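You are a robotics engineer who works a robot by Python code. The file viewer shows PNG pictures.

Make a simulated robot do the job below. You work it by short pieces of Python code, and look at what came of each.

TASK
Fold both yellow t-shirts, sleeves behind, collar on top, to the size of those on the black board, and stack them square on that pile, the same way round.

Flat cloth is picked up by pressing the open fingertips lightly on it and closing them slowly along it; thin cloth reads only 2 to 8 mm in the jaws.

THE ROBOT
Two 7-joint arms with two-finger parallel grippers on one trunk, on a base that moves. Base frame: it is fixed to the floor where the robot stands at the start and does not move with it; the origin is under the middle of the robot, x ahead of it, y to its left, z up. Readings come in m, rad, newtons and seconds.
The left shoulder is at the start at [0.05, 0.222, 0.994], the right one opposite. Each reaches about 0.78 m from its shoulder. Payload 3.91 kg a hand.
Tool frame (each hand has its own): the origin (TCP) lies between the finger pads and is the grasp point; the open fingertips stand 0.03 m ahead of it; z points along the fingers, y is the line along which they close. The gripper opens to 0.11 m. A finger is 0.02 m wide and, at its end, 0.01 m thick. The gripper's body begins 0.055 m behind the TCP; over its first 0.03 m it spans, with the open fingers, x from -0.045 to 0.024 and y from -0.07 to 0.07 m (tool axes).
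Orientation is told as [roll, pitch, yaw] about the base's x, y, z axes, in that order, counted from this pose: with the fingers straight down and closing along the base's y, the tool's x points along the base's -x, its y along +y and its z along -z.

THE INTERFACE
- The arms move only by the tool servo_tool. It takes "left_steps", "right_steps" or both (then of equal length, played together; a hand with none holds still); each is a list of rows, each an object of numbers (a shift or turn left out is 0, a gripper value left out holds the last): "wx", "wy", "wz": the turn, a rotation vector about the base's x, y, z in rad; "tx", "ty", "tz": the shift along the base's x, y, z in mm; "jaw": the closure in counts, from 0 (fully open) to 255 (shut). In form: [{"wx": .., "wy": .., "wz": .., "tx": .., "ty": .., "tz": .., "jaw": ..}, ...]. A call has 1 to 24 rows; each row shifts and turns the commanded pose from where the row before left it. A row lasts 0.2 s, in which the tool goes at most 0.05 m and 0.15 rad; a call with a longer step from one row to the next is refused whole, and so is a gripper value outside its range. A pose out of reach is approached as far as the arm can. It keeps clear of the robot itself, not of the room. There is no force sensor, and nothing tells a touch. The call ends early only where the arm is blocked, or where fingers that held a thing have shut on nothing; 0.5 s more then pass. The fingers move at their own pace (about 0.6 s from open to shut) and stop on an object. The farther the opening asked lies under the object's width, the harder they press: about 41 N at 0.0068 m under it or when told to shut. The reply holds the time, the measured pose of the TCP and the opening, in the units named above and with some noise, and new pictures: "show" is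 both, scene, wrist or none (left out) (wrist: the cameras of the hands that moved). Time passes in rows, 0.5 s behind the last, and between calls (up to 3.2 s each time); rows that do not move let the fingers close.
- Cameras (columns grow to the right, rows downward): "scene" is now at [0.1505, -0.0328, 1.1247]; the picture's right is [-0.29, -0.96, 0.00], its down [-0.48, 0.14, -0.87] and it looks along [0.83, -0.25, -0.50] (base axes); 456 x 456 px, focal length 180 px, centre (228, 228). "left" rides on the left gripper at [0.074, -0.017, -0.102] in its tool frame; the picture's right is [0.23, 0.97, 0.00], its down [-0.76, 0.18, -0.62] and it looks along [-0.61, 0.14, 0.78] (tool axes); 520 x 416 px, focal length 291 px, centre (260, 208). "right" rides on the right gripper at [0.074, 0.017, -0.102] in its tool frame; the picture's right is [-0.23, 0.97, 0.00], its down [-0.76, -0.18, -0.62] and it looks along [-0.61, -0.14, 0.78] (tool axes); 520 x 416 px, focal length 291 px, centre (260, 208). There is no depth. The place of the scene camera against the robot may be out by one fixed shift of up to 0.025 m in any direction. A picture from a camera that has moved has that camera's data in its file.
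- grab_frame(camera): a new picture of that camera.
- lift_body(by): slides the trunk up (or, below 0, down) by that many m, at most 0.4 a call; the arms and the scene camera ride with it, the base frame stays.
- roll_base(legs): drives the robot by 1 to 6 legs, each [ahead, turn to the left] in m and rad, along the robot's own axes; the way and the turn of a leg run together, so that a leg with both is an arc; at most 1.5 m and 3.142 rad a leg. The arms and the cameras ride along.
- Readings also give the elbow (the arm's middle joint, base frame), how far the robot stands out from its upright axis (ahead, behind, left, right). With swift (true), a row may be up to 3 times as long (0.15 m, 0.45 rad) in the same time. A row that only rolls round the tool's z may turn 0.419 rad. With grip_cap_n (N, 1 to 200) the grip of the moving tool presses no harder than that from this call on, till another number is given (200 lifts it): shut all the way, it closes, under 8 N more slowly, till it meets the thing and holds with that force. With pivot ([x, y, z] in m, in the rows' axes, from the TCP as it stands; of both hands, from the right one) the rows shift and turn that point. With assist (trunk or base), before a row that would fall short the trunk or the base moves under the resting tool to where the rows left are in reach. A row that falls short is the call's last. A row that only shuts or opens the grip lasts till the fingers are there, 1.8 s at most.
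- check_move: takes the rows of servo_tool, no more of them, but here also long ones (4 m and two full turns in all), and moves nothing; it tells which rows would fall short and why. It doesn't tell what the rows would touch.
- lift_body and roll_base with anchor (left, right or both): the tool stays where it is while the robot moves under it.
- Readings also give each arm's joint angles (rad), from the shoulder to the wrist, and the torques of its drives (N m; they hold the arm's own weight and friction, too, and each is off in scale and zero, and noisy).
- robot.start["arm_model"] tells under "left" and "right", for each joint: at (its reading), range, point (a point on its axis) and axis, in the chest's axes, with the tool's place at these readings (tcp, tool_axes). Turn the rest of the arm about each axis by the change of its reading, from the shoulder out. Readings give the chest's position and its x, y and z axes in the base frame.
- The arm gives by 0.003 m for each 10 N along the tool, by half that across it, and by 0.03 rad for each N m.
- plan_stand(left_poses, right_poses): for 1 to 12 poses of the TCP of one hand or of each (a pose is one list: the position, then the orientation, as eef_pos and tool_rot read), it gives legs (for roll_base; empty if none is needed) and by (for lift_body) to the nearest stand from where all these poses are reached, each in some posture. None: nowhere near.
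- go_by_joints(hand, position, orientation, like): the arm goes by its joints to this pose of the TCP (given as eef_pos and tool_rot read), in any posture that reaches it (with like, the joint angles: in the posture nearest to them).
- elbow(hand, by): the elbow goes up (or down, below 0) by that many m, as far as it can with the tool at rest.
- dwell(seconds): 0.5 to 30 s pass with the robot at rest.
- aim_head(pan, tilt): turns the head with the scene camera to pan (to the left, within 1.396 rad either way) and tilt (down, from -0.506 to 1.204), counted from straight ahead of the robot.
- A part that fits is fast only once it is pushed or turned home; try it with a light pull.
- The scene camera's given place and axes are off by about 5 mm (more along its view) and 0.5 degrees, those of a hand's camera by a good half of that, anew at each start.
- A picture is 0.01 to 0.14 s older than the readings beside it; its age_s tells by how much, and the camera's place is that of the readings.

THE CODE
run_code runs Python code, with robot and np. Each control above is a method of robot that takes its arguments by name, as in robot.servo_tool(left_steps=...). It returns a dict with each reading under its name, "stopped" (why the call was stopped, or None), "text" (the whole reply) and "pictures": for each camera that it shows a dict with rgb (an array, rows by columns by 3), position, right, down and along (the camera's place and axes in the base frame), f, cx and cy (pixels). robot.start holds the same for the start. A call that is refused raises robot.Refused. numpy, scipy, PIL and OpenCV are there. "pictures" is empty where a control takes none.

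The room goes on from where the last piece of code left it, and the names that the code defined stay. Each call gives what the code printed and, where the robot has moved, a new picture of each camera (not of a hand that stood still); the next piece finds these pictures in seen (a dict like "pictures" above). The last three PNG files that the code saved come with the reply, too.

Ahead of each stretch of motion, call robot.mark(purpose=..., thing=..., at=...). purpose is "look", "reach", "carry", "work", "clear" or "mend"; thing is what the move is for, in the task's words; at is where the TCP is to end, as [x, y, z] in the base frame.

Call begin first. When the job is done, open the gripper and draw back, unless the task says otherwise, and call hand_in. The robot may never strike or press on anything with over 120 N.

Request:
begin()

```text
The code runs in /workdir/runs/start0.
time_s: 0.0
left_eef_pos: [0.498, 0.2103, 1.0111]
left_tool_rot: [0.0, 0.002, -0.002]
left_finger_gap: 0.11
left_joint angles: [2.25, 0.559, -1.997, 1.278, 2.119, -1.709, 0.632]
left_joint torques: [14.16, -1.69, 6.19, -2.1, 0.07, -0.03, -0.12]
left_elbow: [0.259, 0.364, 1.152]
right_eef_pos: [0.3475, -0.2051, 0.934]
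right_tool_rot: [0.0, 0.002, 0.0]
right_finger_gap: 0.11
right_joint angles: [2.068, 0.97, -1.669, 2.103, -1.169, 1.698, -1.997]
right_joint torques: [6.36, -3.56, 3.15, -1.96, 0.11, -0.1, 0.06]
right_elbow: [0.213, -0.457, 1.08]
trunk travel left (down, up): [-0.236, 0.247]
robot x, y, heading: [-0.0024, -0.0015, -0.0]
stands out: [0.55, 0.29, 0.44, 0.52]
chest position: [-0.0, 0.0, 0.9936]
chest axes: [[1.0, 0.0, 0.0], [0.0, 1.0, 0.0], [0.0, 0.0, 1.0]]
head pan, tilt: [-0.29, 0.522]
at 0 s; pictures: scene, right, left
```

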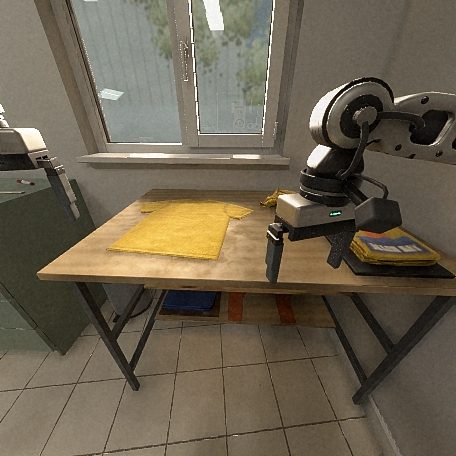

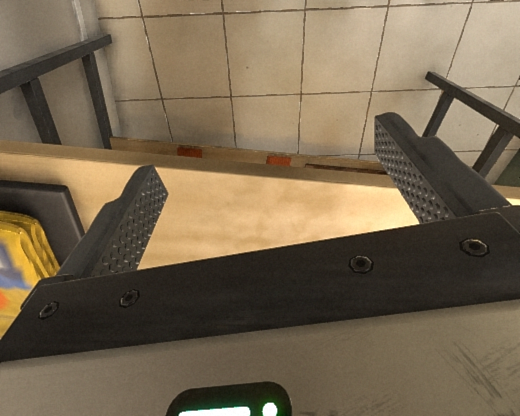

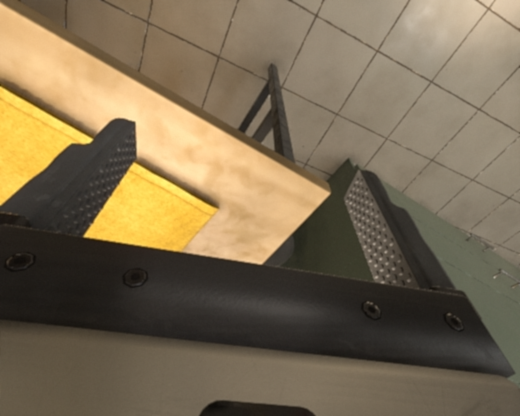

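```python
from PIL import Image
import cv2, json
s=robot.start
print(s.keys())
print(s['text'])
print(s['arm_model'])
for k,p in s['pictures'].items():
    print(k,{a:b for a,b in p.items() if a!='rgb'})
def up(p,name,k=3,box=None):
    im=Image.fromarray(np.asarray(p['rgb'] if isinstance(p,dict) else p).astype(np.uint8))
    if box: im=im.crop(box)
    im.resize((int(im.width*k),int(im.height*k)),Image.BICUBIC).save(name)
up(s['pictures']['scene'],'a.png',3,(20,150,456,400))
```

```text
dict_keys(['stopped', 'text', 'time_s', 'left_eef_pos', 'left_tool_rot', 'left_finger_gap', 'left_joint angles', 'left_joint torques', 'left_elbow', 'right_eef_pos', 'right_tool_rot', 'right_finger_gap', 'right_joint angles', 'right_joint torques', 'right_elbow', 'trunk travel left (down, up)', 'robot x, y, heading', 'stands out', 'chest position', 'chest axes', 'head pan, tilt', 'pictures', 'arm_model'])
time_s: 0.0
left_eef_pos: [0.498, 0.2103, 1.0111]
left_tool_rot: [0.0, 0.002, -0.002]
left_finger_gap: 0.11
left_joint angles: [2.25, 0.559, -1.997, 1.278, 2.119, -1.709, 0.632]
left_joint torques: [14.16, -1.69, 6.19, -2.1, 0.07, -0.03, -0.12]
left_elbow: [0.259, 0.364, 1.152]
right_eef_pos: [0.3475, -0.2051, 0.934]
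right_tool_rot: [0.0, 0.002, 0.0]
right_finger_gap: 0.11
right_joint angles: [2.068, 0.97, -1.669, 2.103, -1.169, 1.698, -1.997]
right_joint torques: [6.36, -3.56, 3.15, -1.96, 0.11, -0.1, 0.06]
right_elbow: [0.213, -0.457, 1.08]
trunk travel left (down, up): [-0.236, 0.247]
robot x, y, heading: [-0.0024, -0.0015, -0.0]
stands out: [0.55, 0.29, 0.44, 0.52]
chest position: [-0.0, 0.0, 0.9936]
chest axes: [[1.0, 0.0, 0.0], [0.0, 1.0, 0.0], [0.0, 0.0, 1.0]]
head pan, tilt: [-0.29, 0.522]
{'left': {'at': [2.24921, 0.55833, -1.99666, 1.27741, 2.11831, -1.7078, 0.63216], 'range': [[-1.15192, 2.96706], [-0.40143, 2.56563], [-2.56563, 2.56563], [0.03491, 2.51327], [-2.86234, 2.86234], [-2.00713, 2.00713], [-3.00197, 3.00197]], 'point': [[0.05, 0.1578, 0.0], [0.05, 0.2222, 0.0], [0.109, 0.2695, 0.0475], [0.2592, 0.3645, 0.158], [0.3418, 0.3251, 0.1808], [0.4982, 0.2103, 0.2075], [0.4981, 0.2103, 0.1525]], 'axis': [[0.0, -1.0, 0.0], [-0.6276, 0.0, 0.7785], [-0.6603, -0.5298, -0.5323], [0.4011, 0.3504, -0.8464], [-0.7987, 0.5861, -0.1359], [-0.5917, -0.8061, 0.0009], [0.0012, 0.0003, 1.0]], 'slides': [False, False, False, False, False, False, False], 'tcp': [0.498, 0.2102, 0.0175], 'tool_axes': [[-1.0, 0.0011, 0.0012], [0.0011, 1.0, -0.0003], [-0.0012, -0.0003, -1.0]]}, 'right': {'at': [2.06769, 0.97128, -1.66941, 2.10277, -1.16885, 1.69751, -1.99718], 'range': [[-1.15192, 2.96706], [-0.40143, 2.56563], [-2.56563, 2.56563], [0.03491, 2.51327], [-2.86234, 2.86234], [-2.00713, 2.00713], [-3.00197, 3.00197]], 'point': [[0.05, -0.1578, 0.0], [0.05, -0.2222, 0.0], [0.0943, -0.2959, 0.024], [0.213, -0.4567, 0.0862], [0.2673, -0.382, 0.1056], [0.3478, -0.2053, 0.1303], [0.3477, -0.2052, 0.0753]], 'axis': [[0.0, -1.0, 0.0], [0.4767, 0.0, -0.8791], [0.4961, -0.8256, 0.269], [-0.403, 0.0556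, 0.9135], [0.4113, 0.9027, 0.1265], [-0.9101, 0.4144, 0.0015], [-0.0014, 0.0007, -1.0]], 'slides': [False, False, False, False, False, False, False], 'tcp': [0.3475, -0.2051, -0.0597], 'tool_axes': [[-1.0, 0.0009, 0.0014], [0.0009, 1.0, 0.0007], [-0.0014, 0.0007, -1.0]]}}
scene {'position': array([ 0.1505, -0.0328,  1.1247]), 'right': array([-0.2852, -0.9585,  0.    ]), 'down': array([-0.4773,  0.142 , -0.8672]), 'along': array([ 0.8312, -0.2474, -0.498 ]), 'f': 179.5, 'cx': 228.0, 'cy': 228.0, 'age_s': 0.095}
right {'position': array([ 0.2738, -0.1872,  1.0372]), 'right': array([0.2272, 0.9739, 0.0018]), 'down': array([ 0.762 , -0.179 ,  0.6223]), 'along': array([ 0.6064, -0.14  , -0.7828]), 'f': 291.1, 'cx': 260.0, 'cy': 208.0, 'age_s': 0.079}
left {'position': array([0.4244, 0.1924, 1.1134]), 'right': array([-0.227 ,  0.9739,  0.0011]), 'down': array([0.762 , 0.1769, 0.623 ]), 'along': array([ 0.6065,  0.1422, -0.7823]), 'f': 291.1, 'cx': 260.0, 'cy': 208.0, 'age_s': 0.086}
at 0 s; pictures: a.png
```

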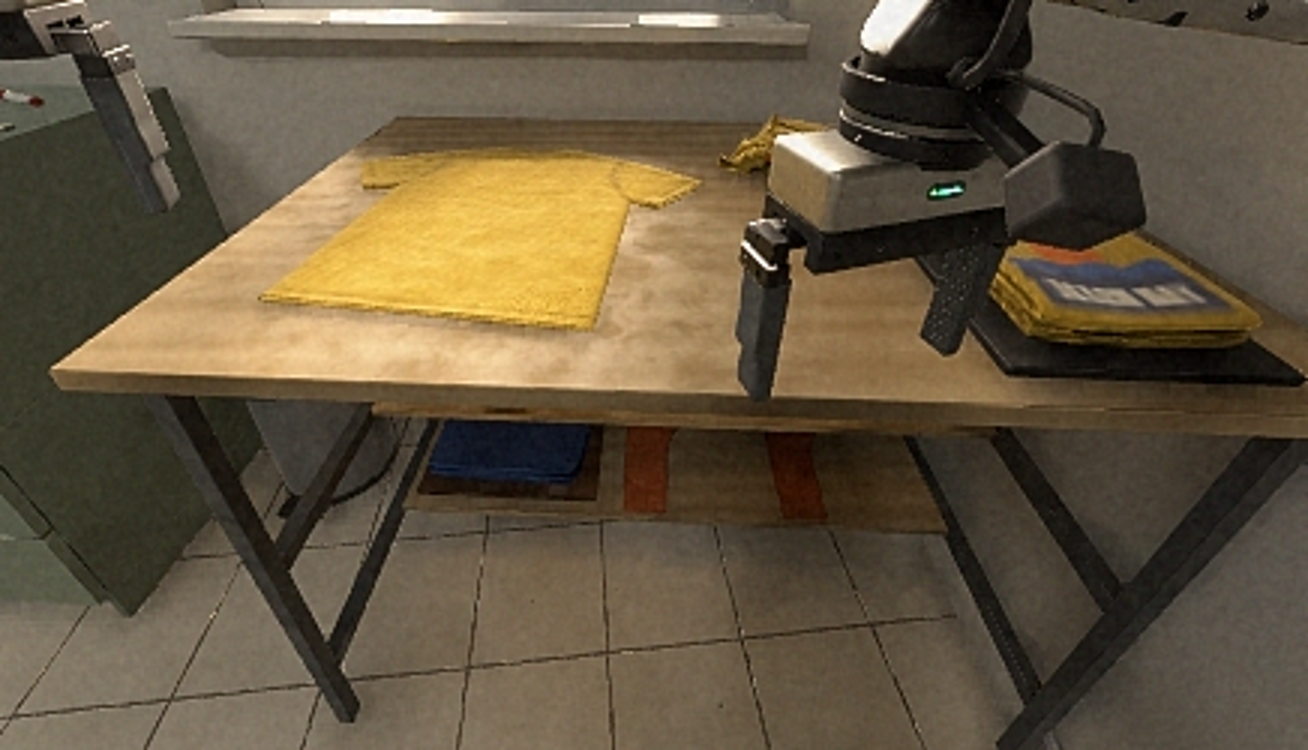

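```python
def ray(p,u,v):
    d=np.array(p['along'])+np.array(p['right'])*(u-p['cx'])/p['f']+np.array(p['down'])*(v-p['cy'])/p['f']
    return np.array(p['position'],float),d/np.linalg.norm(d)
def onz(p,u,v,z):
    o,d=ray(p,u,v); return o+d*(z-o[2])/d[2]
def proj(p,X):
    d=np.asarray(X,float)-np.array(p['position'])
    z=d@np.array(p['along'])
    return np.stack([p['cx']+p['f']*(d@np.array(p['right']))/z,p['cy']+p['f']*(d@np.array(p['down']))/z],-1)
def tri(obs):
    A=np.zeros((3,3));b=np.zeros(3);R=[]
    for p,u,v in obs:
        o,d=ray(p,u,v);M=np.eye(3)-np.outer(d,d);A+=M;b+=M@o;R.append((o,M))
    X=np.linalg.solve(A,b)
    return X,[np.linalg.norm(M@(X-o)) for o,M in R]
np.set_printoptions(precision=4,suppress=True)
P=s['pictures']
print(tri([(P['scene'],37.3,272.8),(P['left'],331,183)]))
print(tri([(P['scene'],106.5,249),(P['left'],218.5,208.5)]))
print(tri([(P['scene'],356,274),(P['right'],67,187)]))
up(P['left'],'a.png',2.5);up(P['right'],'b.png',2.5)
up(P['scene'],'c.png',7,(250,170,456,310))
```

```text
(array([0.6028, 0.3264, 0.8064]), [np.float64(7.765205847538941e-05), np.float64(7.765205847552036e-05)])
(array([0.6818, 0.195 , 0.7972]), [np.float64(0.0016855311781117195), np.float64(0.001685531178111739)])
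(array([ 0.3634, -0.3855,  0.8335]), [np.float64(0.011993168811487924), np.float64(0.011993168811487915)])
at 0 s; pictures: a.png, b.png, c.png
```

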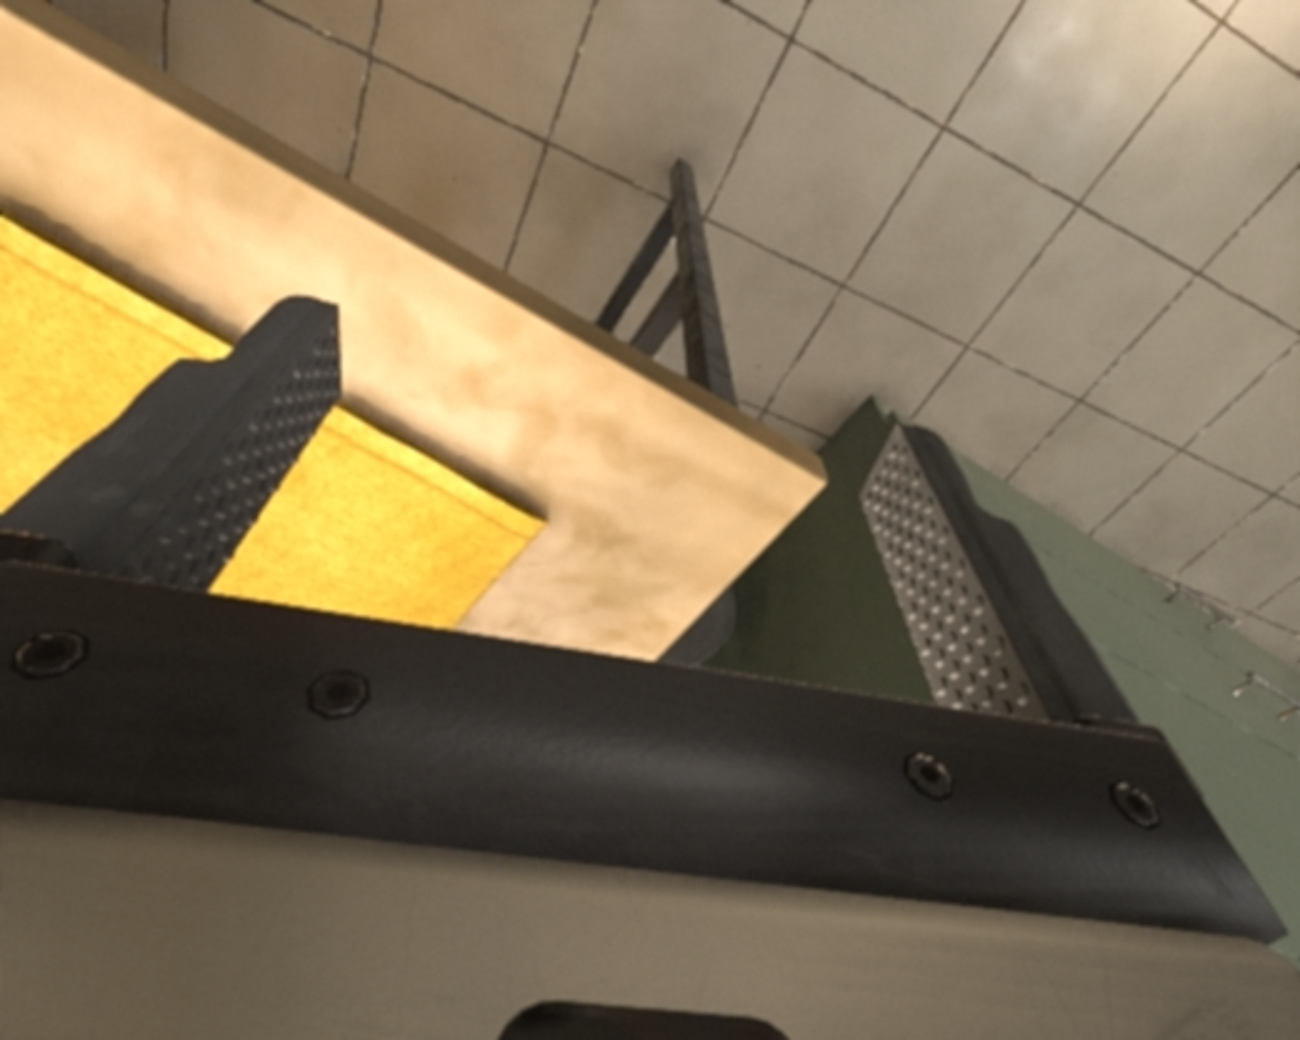

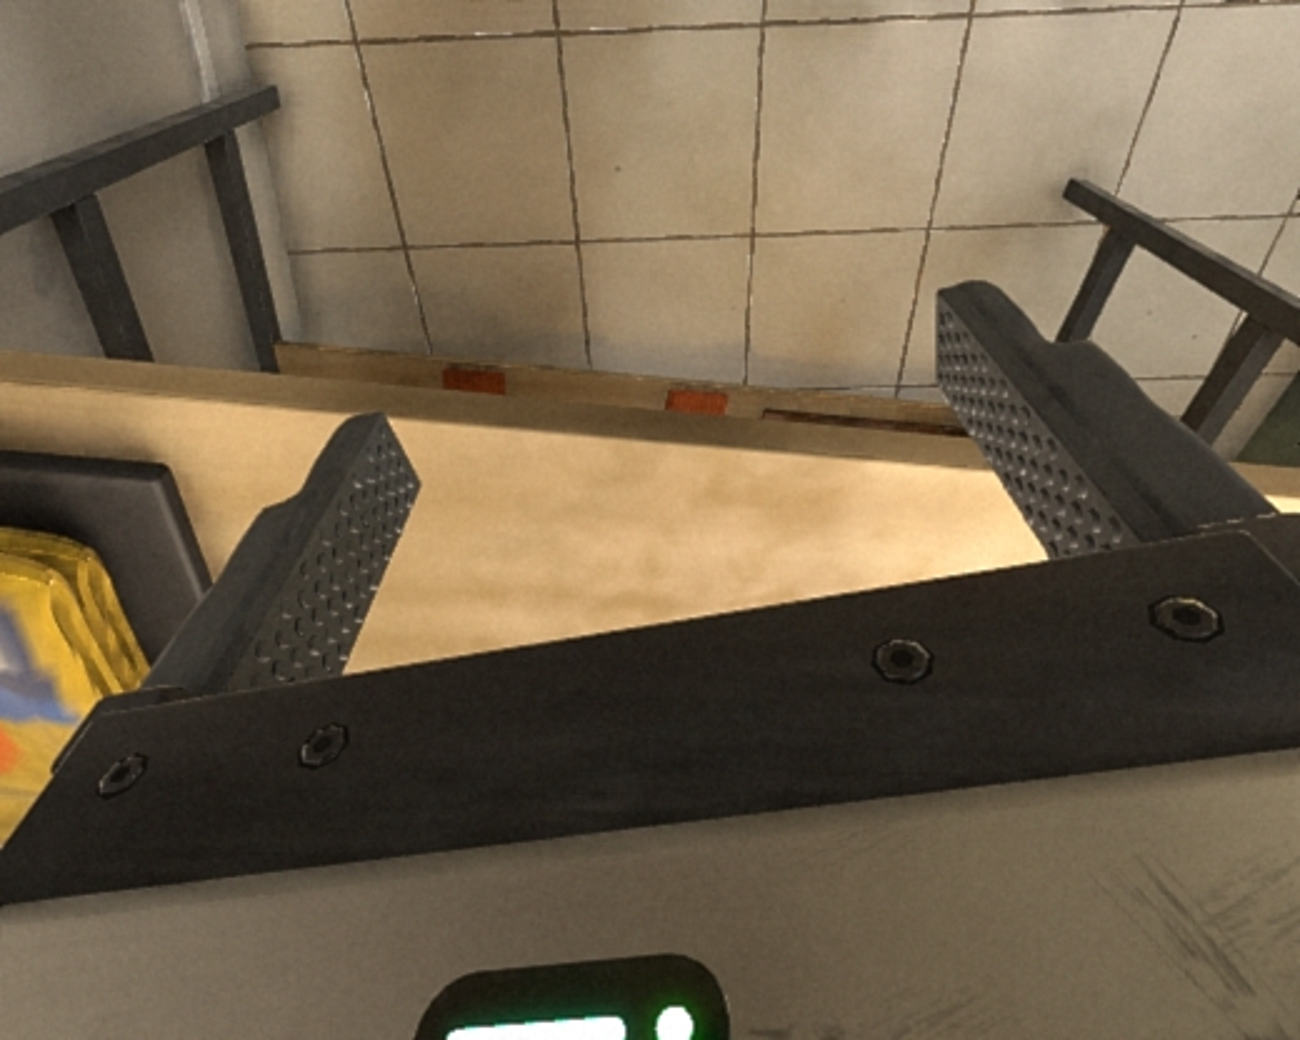

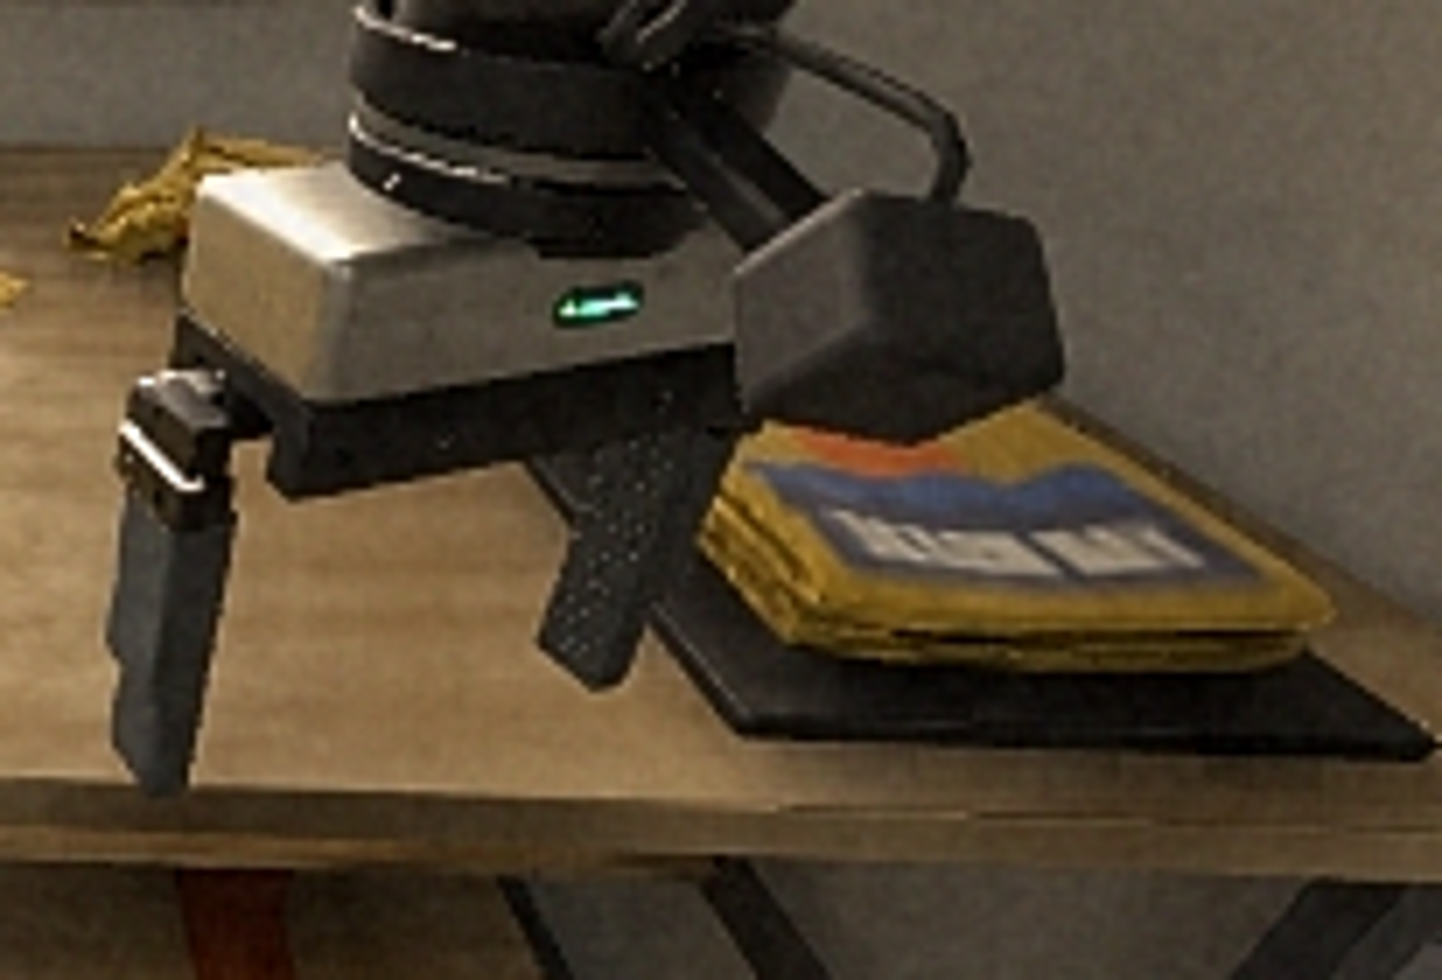

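```python
def ortho(p,z,xr,yr,res=0.0015,org=(0,0),ang=0.0,grid=0.1,name=None,marks=()):
    # top view: picture up = +X(frame), left = +Y(frame)
    xs=np.arange(xr[1],xr[0],-res);ys=np.arange(yr[1],yr[0],-res)
    X,Y=np.meshgrid(xs,ys,indexing='ij')
    c,s_=np.cos(ang),np.sin(ang)
    W=np.stack([org[0]+c*X-s_*Y,org[1]+s_*X+c*Y,np.full_like(X,z)],-1)
    uv=proj(p,W).astype(np.float32)
    dep=(W-np.array(p['position']))@np.array(p['along'])
    uv[dep<0.02]=-100
    im=cv2.remap(np.asarray(p['rgb']).astype(np.uint8),uv[...,0]-0.5,uv[...,1]-0.5,cv2.INTER_CUBIC)
    raw=im.copy()
    if grid:
        ov=im.copy()
        for gx in np.arange(np.ceil(xr[0]/grid)*grid,xr[1],grid):
            r=int(round((xr[1]-gx)/res));cv2.line(ov,(0,r),(im.shape[1],r),(0,255,255),1)
        for gy in np.arange(np.ceil(yr[0]/grid)*grid,yr[1],grid):
            r=int(round((yr[1]-gy)/res));cv2.line(ov,(r,0),(r,im.shape[0]),(0,255,255),1)
        im=cv2.addWeighted(ov,0.3,im,0.7,0)
        for gx in np.arange(np.ceil(xr[0]/grid)*grid,xr[1],grid):
            r=int(round((xr[1]-gx)/res));cv2.putText(im,'%.2f'%gx,(2,r-2),0,0.4,(255,255,255),1)
        for gy in np.arange(np.ceil(yr[0]/grid)*grid,yr[1],grid):
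            r=int(round((yr[1]-gy)/res));cv2.putText(im,'%.2f'%gy,(r+2,12),0,0.4,(255,255,255),1)
    for m in marks:
        cv2.drawMarker(im,(int(round((yr[1]-m[1])/res)),int(round((xr[1]-m[0])/res))),(255,0,0),0,12,1)
    if name: Image.fromarray(im).save(name)
    return raw
ortho(P['scene'],0.80,(0.1,1.6),(-1.3,0.5),name='a.png');
```

```text
at 0 s; pictures: a.png
```

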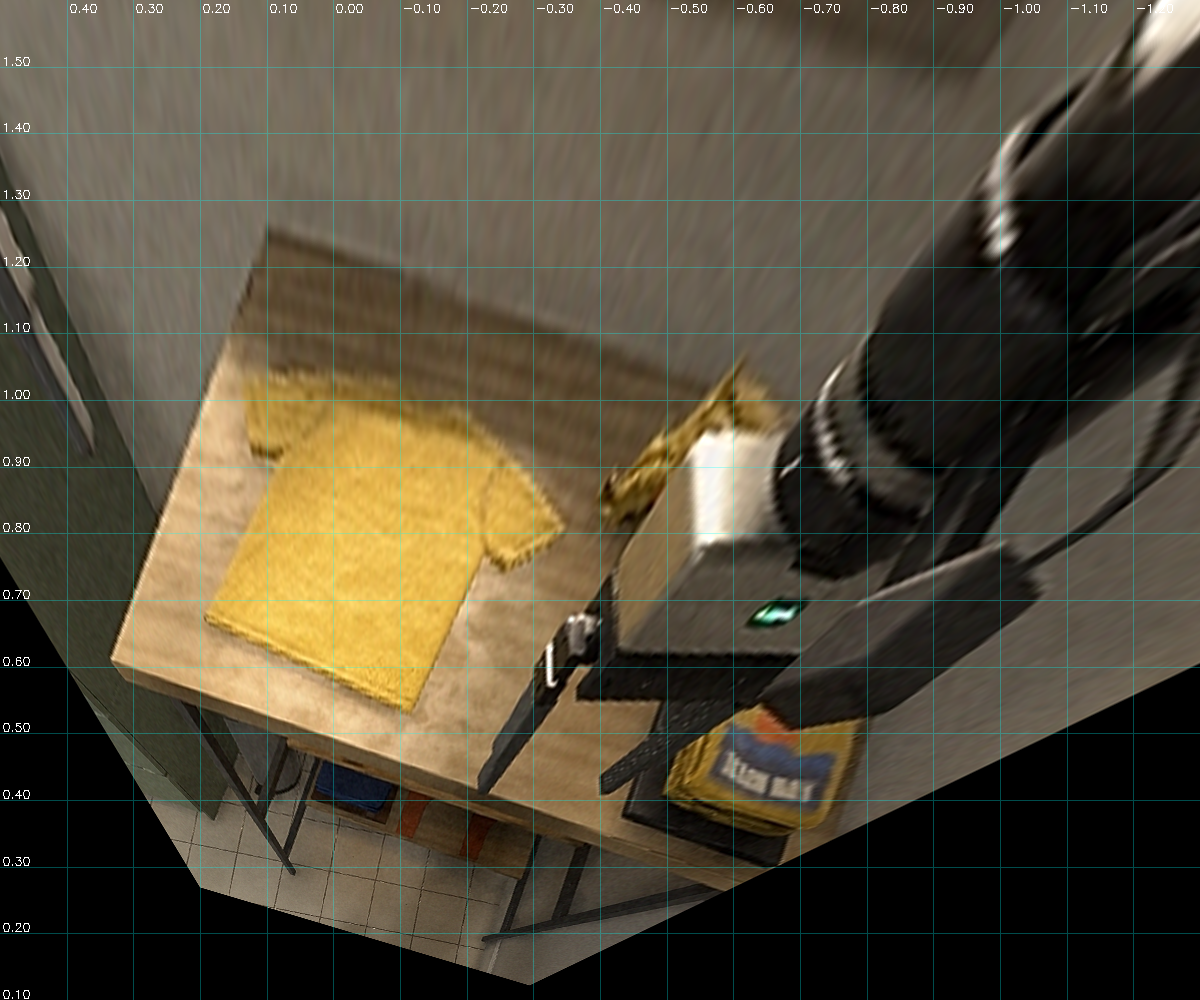

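```python
for nm,uv in [('cab foot',(62,355)),('legL',(135,390)),('legR',(356,404)),('wall',(405,456)),('wall2',(372,400))]:
    X=onz(P['scene'],*uv,0.0);a=-0.358
    print(nm,X,'T:',X[0]*np.cos(a)+X[1]*np.sin(a),-X[0]*np.sin(a)+X[1]*np.cos(a))
robot.mark(purpose='look',thing='yellow t-shirts and the pile',at=[0.3475,-0.2051,1.17])
r=robot.lift_body(by=0.235)
r=robot.aim_head(pan=-0.36,tilt=0.85)
print(r['text'])
p=r['pictures']['scene']
up(p,'a.png',2.5)
ortho(p,0.80,(0.0,1.3),(-0.8,0.8),ang=-0.358,name='b.png');
```

```text
cab foot [0.9167 0.7154 0.    ] T: 0.6078970378311871 0.99127592641709
legL [0.6319 0.2986 0.    ] T: 0.48724189905929177 0.5011075488149608
legR [ 0.2838 -0.6932  0.    ] T: 0.5087250739123529 -0.5497812629346392
wall [ 0.1109 -0.7445  0.    ] T: 0.3647663039138842 -0.6584490379046887
wall2 [ 0.2733 -0.7778  0.    ] T: 0.5284604071707106 -0.6327097859646299
time_s: 4.7
left_eef_pos: [0.4978, 0.2104, 1.246]
left_tool_rot: [0.0, 0.002, -0.002]
left_finger_gap: 0.11
left_joint angles: [2.25, 0.559, -1.997, 1.278, 2.119, -1.709, 0.632]
left_joint torques: [14.01, -1.84, 6.22, -2.2, 0.07, -0.04, -0.1]
left_elbow: [0.259, 0.365, 1.386]
right_eef_pos: [0.3475, -0.2051, 1.1687]
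right_tool_rot: [0.0, 0.002, 0.0]
right_finger_gap: 0.11
right_joint angles: [2.068, 0.97, -1.669, 2.103, -1.168, 1.698, -1.997]
right_joint torques: [6.39, -3.49, 2.85, -2.23, 0.13, -0.1, 0.08]
right_elbow: [0.213, -0.457, 1.314]
trunk travel left (down, up): [-0.471, 0.012]
robot x, y, heading: [-0.0024, -0.0015, -0.0]
stands out: [0.55, 0.29, 0.44, 0.52]
chest position: [-0.0, -0.0, 1.2281]
chest axes: [[1.0, 0.0, 0.0], [0.0, 1.0, 0.0], [0.0, 0.0, 1.0]]
head pan, tilt: [-0.358, 0.848]
at 5 s; pictures: scene, right, left, a.png, b.png
```

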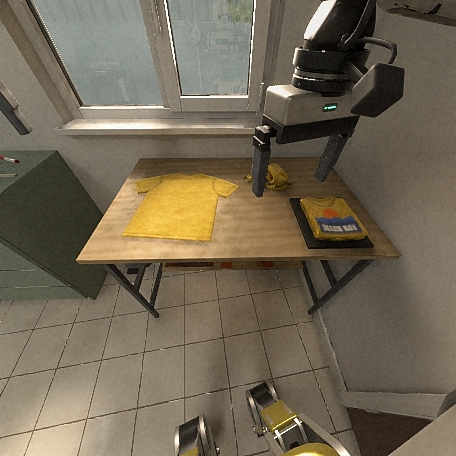

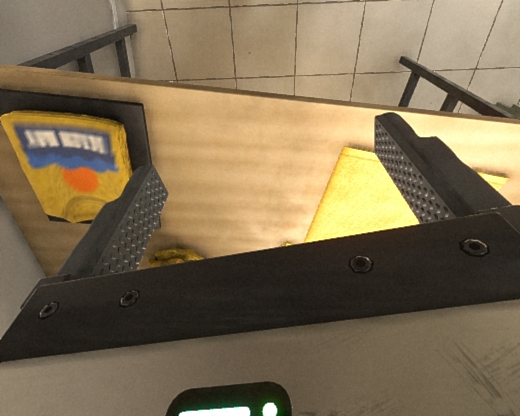

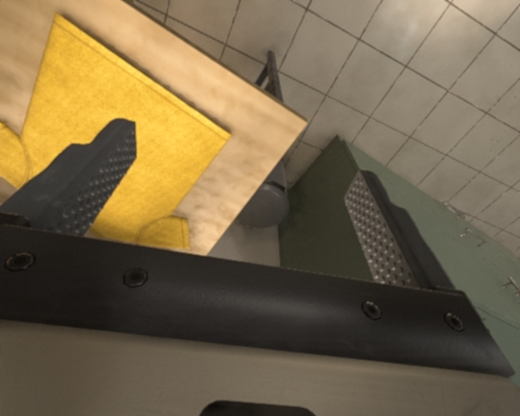

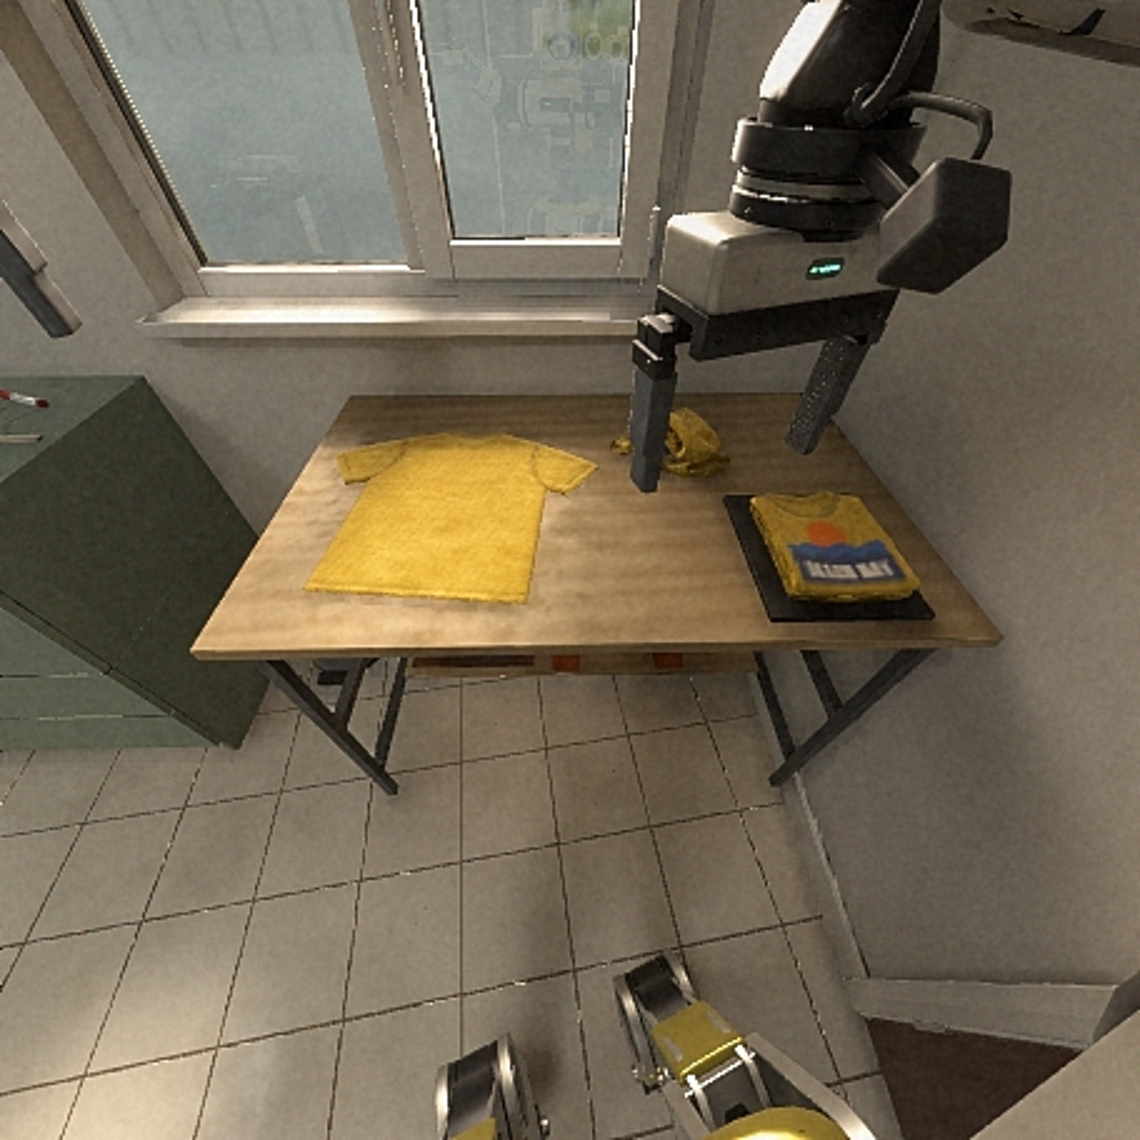

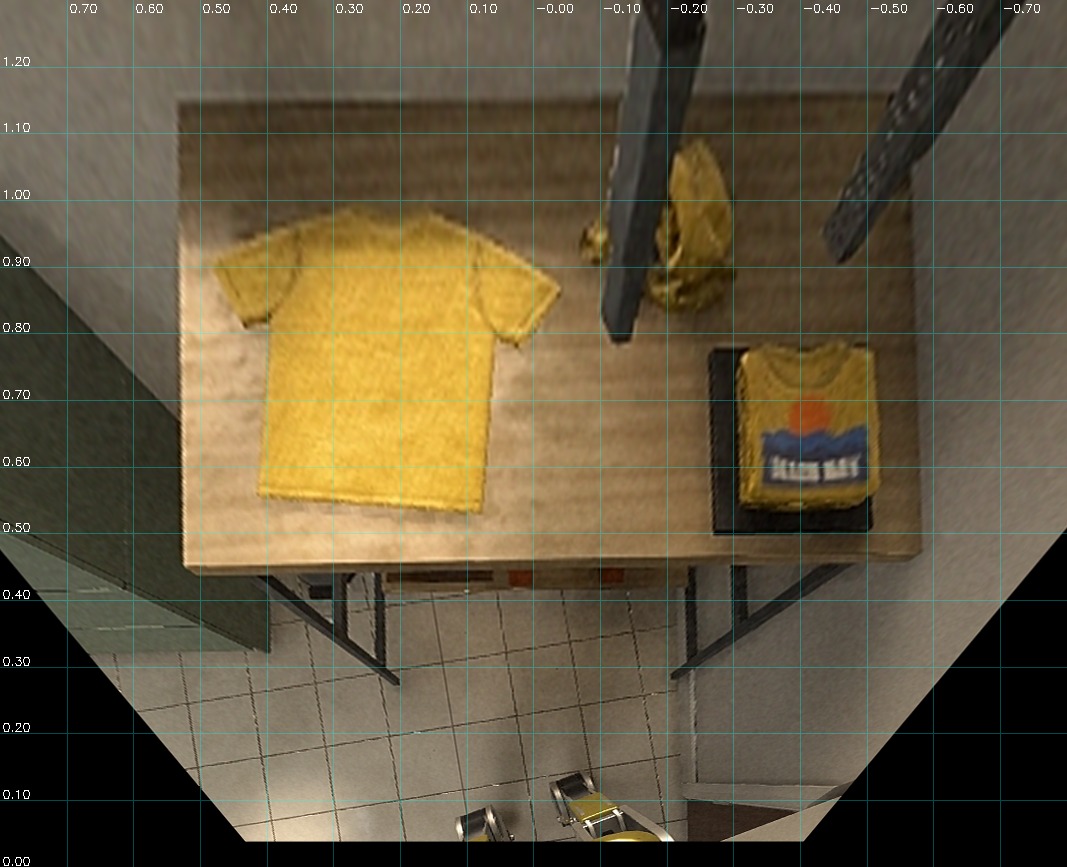

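```python
P1={k:v for k,v in seen.items()}
P1['scene']=p
robot.mark(purpose='look',thing='room between the base and the table',at=[0.3475,-0.2051,1.17])
r=robot.aim_head(pan=0.0,tilt=1.15)
p=r['pictures']['scene'];P2=p
print({a:b for a,b in p.items() if a!='rgb'})
up(P1['right'],'b.png',5,(0,70,220,290))
up(p,'a.png',2.5)
```

```text
{'position': array([0.1113, 0.0001, 1.2985]), 'right': array([ 0.0007, -1.    ,  0.    ]), 'down': array([-0.9127, -0.0006, -0.4086]), 'along': array([ 0.4086,  0.0003, -0.9127]), 'f': 179.5, 'cx': 228.0, 'cy': 228.0, 'age_s': 0.091}
at 6 s; pictures: scene, b.png, a.png
```

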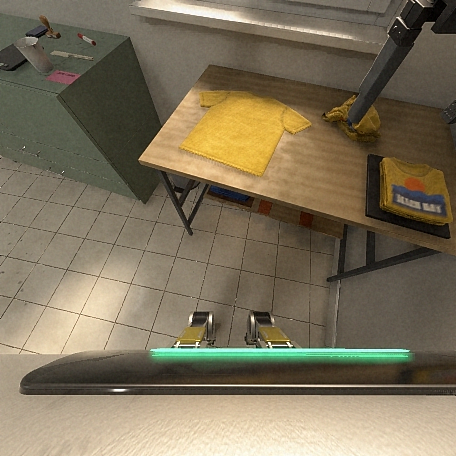

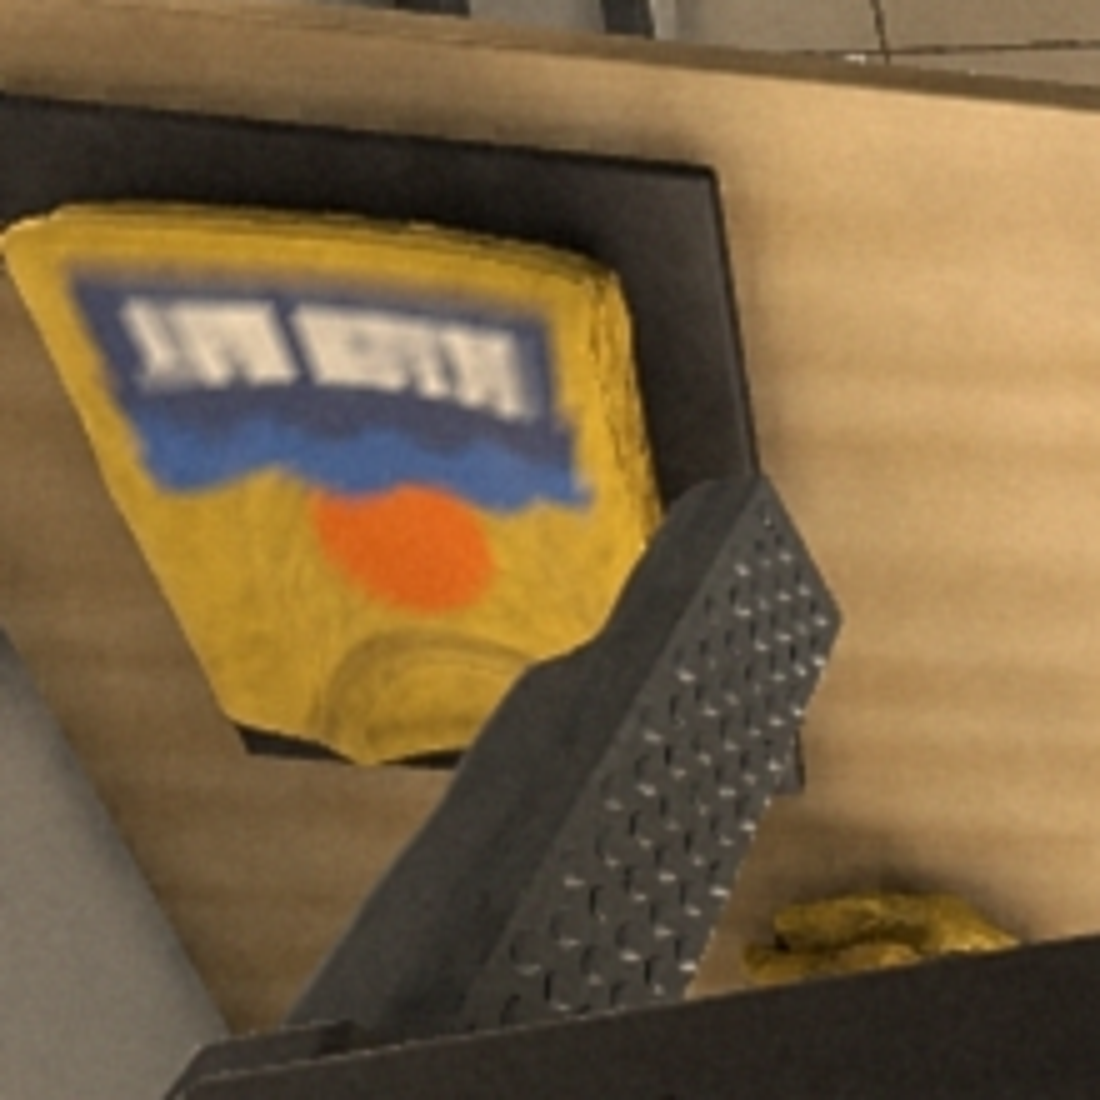

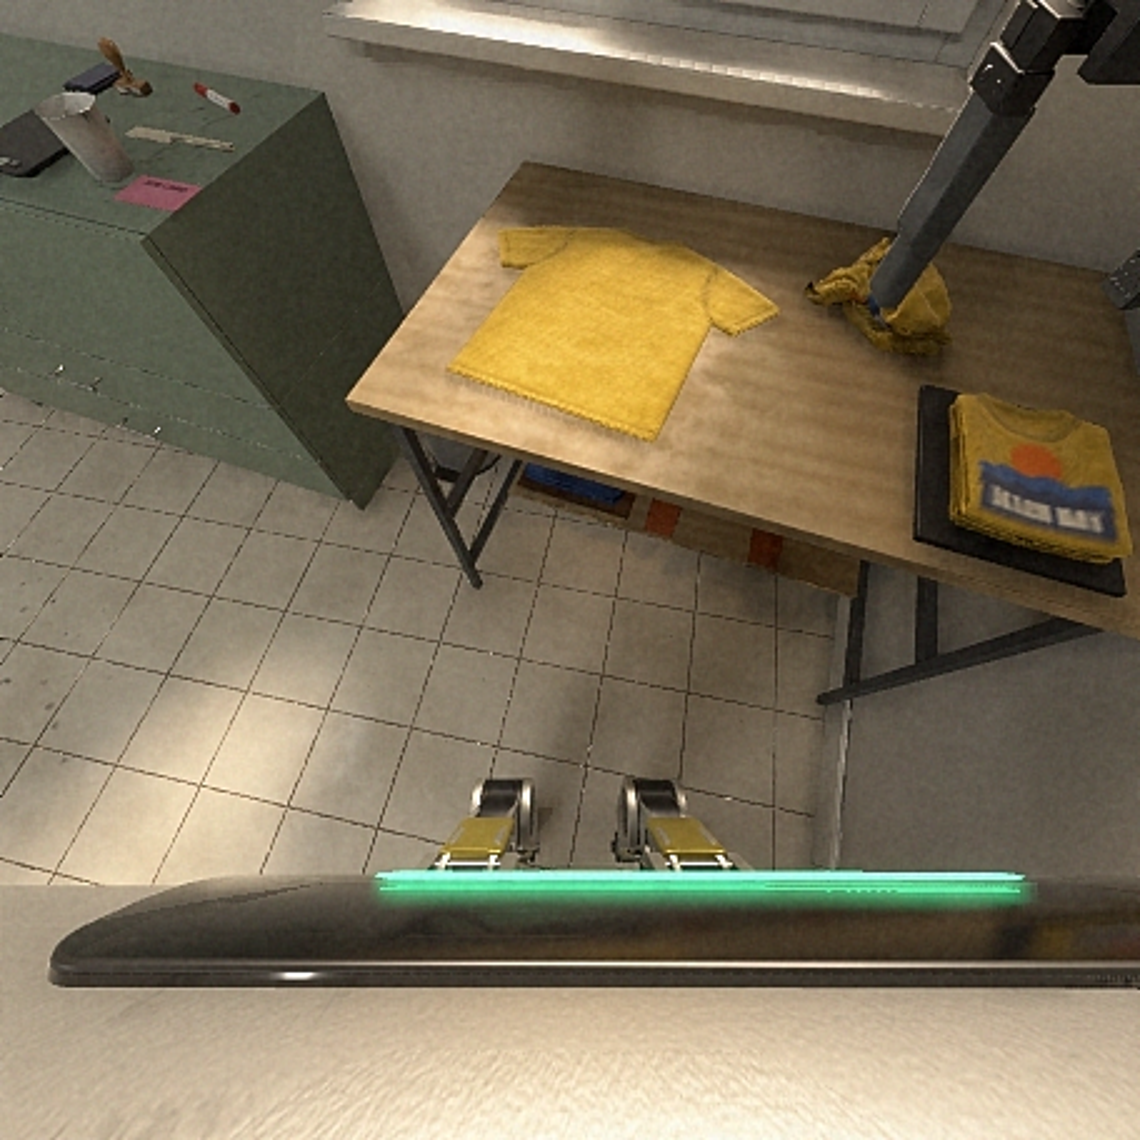

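```python
def crops(items,name,half=14,k=10,cols=5):
    tiles=[]
    for p,u,v in items:
        im=Image.fromarray(np.asarray(p['rgb']).astype(np.uint8))
        u0,v0=int(round(u))-half,int(round(v))-half
        t=np.array(im.crop((u0,v0,u0+2*half,v0+2*half)).resize((2*half*k,2*half*k),Image.BICUBIC))
        cv2.drawMarker(t,(int((u-u0)*k),int((v-v0)*k)),(255,0,0),0,14,1)
        cv2.putText(t,'%.1f,%.1f'%(u,v),(3,14),0,0.5,(0,255,255),1)
        tiles.append(t)
    while len(tiles)%cols: tiles.append(np.zeros_like(tiles[0]))
    Image.fromarray(np.vstack([np.hstack(tiles[i:i+cols]) for i in range(0,len(tiles),cols)])).save(name)
OB={'tab':[(P['scene'],37,273.3),(P1['scene'],76.5,260),(P2,138.5,160),(P['left'],331.2,192.8),(P1['left'],307.5,122)],
'hemL':[(P['scene'],106.3,249.3),(P1['scene'],122,234.5),(P2,179.3,147.5),(P['left'],218.5,208.5),(P1['left'],231,134)],
'hemR':[(P['scene'],218.3,259.3),(P1['scene'],210.8,240.8),(P2,261.8,176.5),(P1['left'],57,13),(P1['right'],343,146)],
'board':[(P['scene'],356,274.5),(P1['scene'],308,247.5),(P2,365.5,215),(P['right'],67,186),(P1['right'],143.5,103.5)]}
crops(sum(OB.values(),[]),'a.png')
```

```text
at 6 s; pictures: a.png
```

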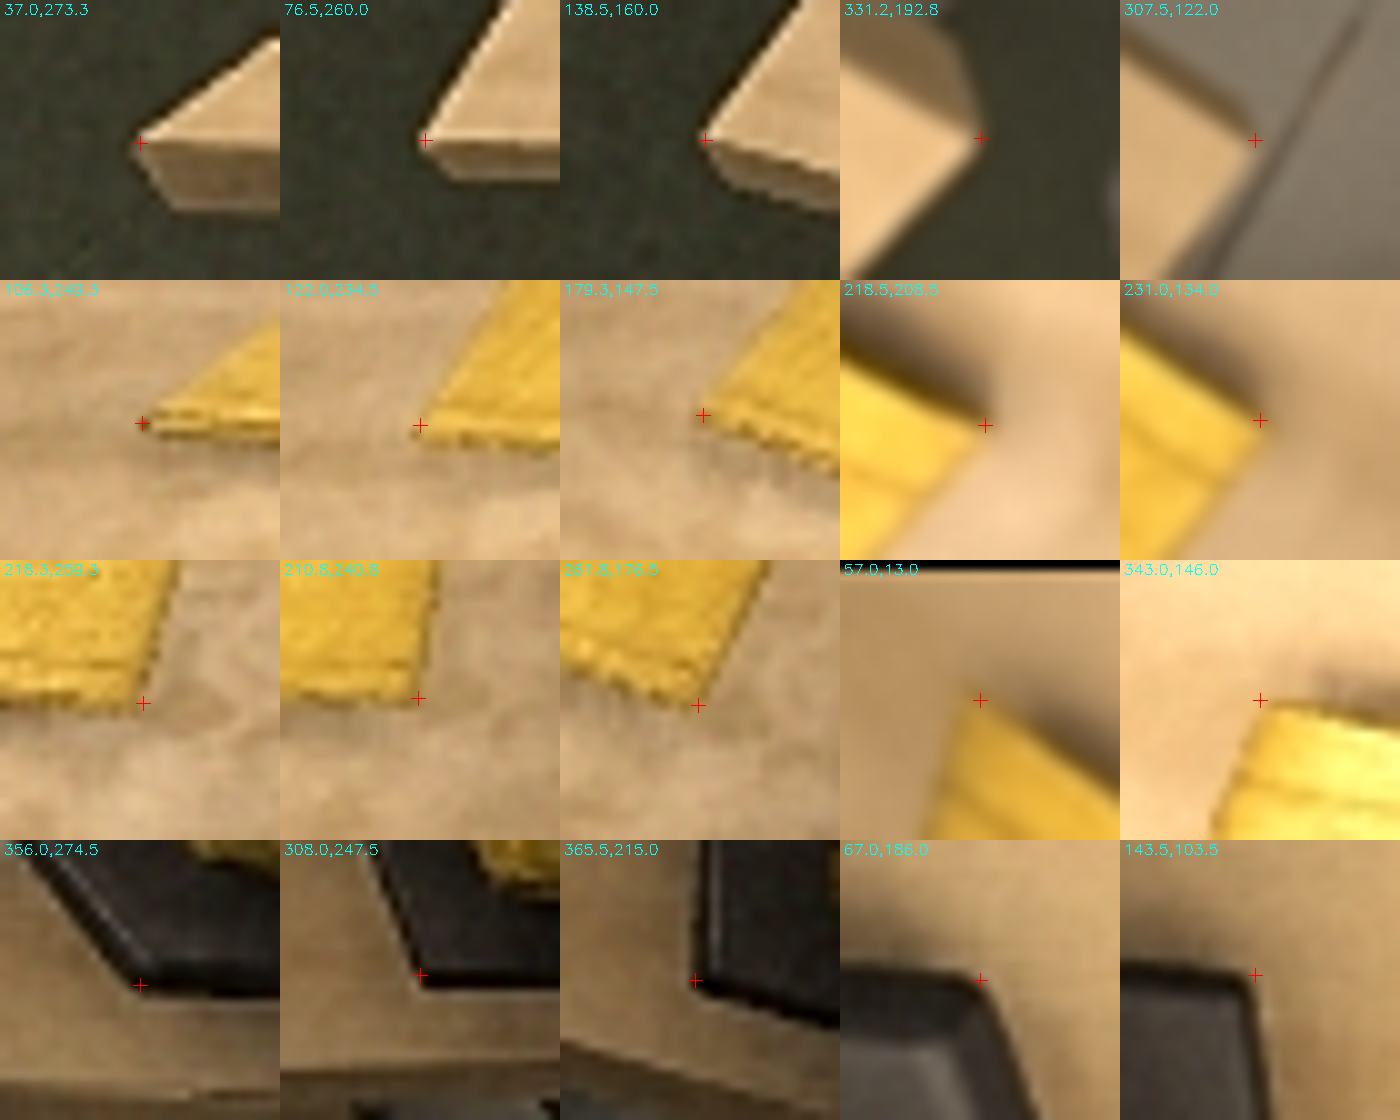

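```python
from scipy.optimize import least_squares
from scipy.spatial.transform import Rotation as Rot
OB={'tab':[(P['scene'],36.5,273.2),(P1['scene'],76.2,260),(P2,138.3,160),(P['left'],331.2,193),(P1['left'],307.5,122.4)],
'hemL':[(P['scene'],106.2,249.6),(P1['scene'],121.3,235.4),(P2,179.2,148.0),(P['left'],219,208.5),(P1['left'],231.8,134.8)],
'hemR':[(P['scene'],217.8,260),(P1['scene'],210.8,241.2),(P2,262.2,177),(P1['left'],56,11.5),(P1['right'],343.7,146.2)],
'board':[(P['scene'],355.6,274.8),(P1['scene'],308,248.8),(P2,365.4,215.8),(P['right'],67.5,185.3),(P1['right'],143.3,104.4)]}
for k,o in OB.items():
    print(k,'wrist',tri(o[3:]),'scene',tri(o[:3])[0])
def camfix(p,x,kind):
    q=dict(p);B=np.array([p['right'],p['down'],p['along']]).T
    if kind=='scene':
        pos=np.array(p['position'])+x[0:3]+B@x[3:6];w=x[6:9]
    else:
        o=9 if kind=='left' else 15
        pos=np.array(p['position'])+B@x[o:o+3];w=x[o+3:o+6]
    B=B@Rot.from_rotvec(w).as_matrix()
    q['position']=pos;q['right'],q['down'],q['along']=B.T
    return q
def kind_of(p):
    if p['f']<200: return 'scene'
    return 'left' if (p is P['left'] or p is P1['left']) else 'right'
sig=np.r_[[0.012]*3,[0.004,0.004,0.007],[0.006]*3,[0.002]*3,[0.0035]*3,[0.002]*3,[0.0035]*3]
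def res(x):
    c=x[:21];z=x[21];out=[c/sig]
    for i,(k,o) in enumerate(OB.items()):
        X=np.r_[x[22+2*i:24+2*i],z+(0.002 if 'hem' in k else 0)]
        for p,u,v in o: out.append((proj(camfix(p,c,kind_of(p)),X)-[u,v])/0.5)
    return np.concatenate(out)
x0=np.r_[np.zeros(21),0.8,np.concatenate([tri(o)[0][:2] for o in OB.values()])]
sol=least_squares(res,x0);print(sol.x,sol.cost)
cov=np.linalg.inv(sol.jac.T@sol.jac);print(np.sqrt(np.diag(cov)))
CAL=sol.x[:21].copy()
```

```text
tab wrist (array([0.619 , 0.3333, 0.804 ]), [np.float64(0.00028556675261742667), np.float64(0.00028556675261747)]) scene [0.5996 0.3254 0.8082]
hemL wrist (array([0.6777, 0.1945, 0.804 ]), [np.float64(1.494110023015428e-05), np.float64(1.4941100230203548e-05)]) scene [0.6558 0.1851 0.8112]
hemR wrist (array([ 0.5332, -0.099 ,  0.8132]), [np.float64(0.0031700491949484566), np.float64(0.0031700491949485463)]) scene [ 0.5181 -0.1141  0.811 ]
board wrist (array([ 0.3883, -0.4077,  0.7985]), [np.float64(0.0007888003411878642), np.float64(0.0007888003411878234)]) scene [ 0.3683 -0.4179  0.8127]
[ 0.012   0.0123 -0.0055 -0.0022  0.0008  0.004   0.0068  0.0019 -0.0005
  0.0023 -0.0016  0.0003  0.0018  0.0031 -0.     -0.002   0.0022  0.
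  0.0015 -0.0043 -0.0011  0.8023  0.6164  0.3366  0.6738  0.1977  0.5353
 -0.1014  0.3874 -0.41  ] 10.022054357517073
[0.0026 0.004  0.0027 0.0032 0.0025 0.002  0.0038 0.0032 0.0019 0.0017
 0.0016 0.0017 0.0028 0.0026 0.0025 0.0017 0.0016 0.0017 0.0026 0.0029
 0.0029 0.0021 0.0024 0.0023 0.0026 0.0019 0.0021 0.002  0.002  0.0027]
at 6 s; pictures: none, as the robot has not moved
```

```python
ZT=0.802
def Rz(a): return np.array([[np.cos(a),-np.sin(a),0],[np.sin(a),np.cos(a),0],[0,0,1]])
HEAD=0.0
def fix(p,kind,head=None):
    x=CAL.copy()
    if kind=='scene': x[0:3]=Rz(HEAD if head is None else head)@x[0:3]
    return camfix(p,x,kind)
def avg(cam,n=6):
    ps=[robot.grab_frame(camera=cam)['pictures'][cam] for i in range(n)]
    q=dict(ps[-1]);q['rgb']=np.mean([np.asarray(a['rgb'],float) for a in ps],0).round().astype(np.uint8)
    for k in ('position','right','down','along'): q[k]=np.mean([a[k] for a in ps],0)
    return fix(q,cam)
q=avg('scene')
q1=fix(P1['scene'],'scene')
a=onz(q1,76.2,260,ZT);b=onz(q1,400.5,255,ZT);c=onz(q1,140.5,158.3,ZT)
print(a,b,c,np.linalg.norm(a-b),np.linalg.norm(a-c),np.arctan2(*(a-b)[[1,0]])-np.pi/2,np.arctan2(*(c-a)[[1,0]]))
AT=-0.345
def T2B(v): return Rz(AT)@np.asarray(v,float)
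def B2T(v): return Rz(-AT)@np.asarray(v,float)
print(B2T(a),B2T(b),B2T(c))
ortho(q,ZT,(0.4,1.25),(-0.65,0.65),res=0.001,ang=AT,name='a.png');
qr=avg('right')
crops([(qr,0.5,48),(qr,123,124),(qr,46,213),(q,385,157.5),(q,452,221),(q,385,205),(q,441.5,171),(q1,302,198),(q1,367.5,233),(q1,343,198),(q1,317,237)],'b.png',half=20,k=7)
```

```text
[0.6172 0.337  0.802 ] [ 0.2555 -0.6864  0.802 ] [1.2668 0.1058 0.802 ] 1.0853813432668806 0.6894654440803201 -0.3397237292550408 -0.3418548213528499
[0.4669 0.5258 0.802 ] [ 0.4726 -0.5595  0.802 ] [1.1563 0.528  0.802 ]
at 6 s; pictures: a.png, b.png
```

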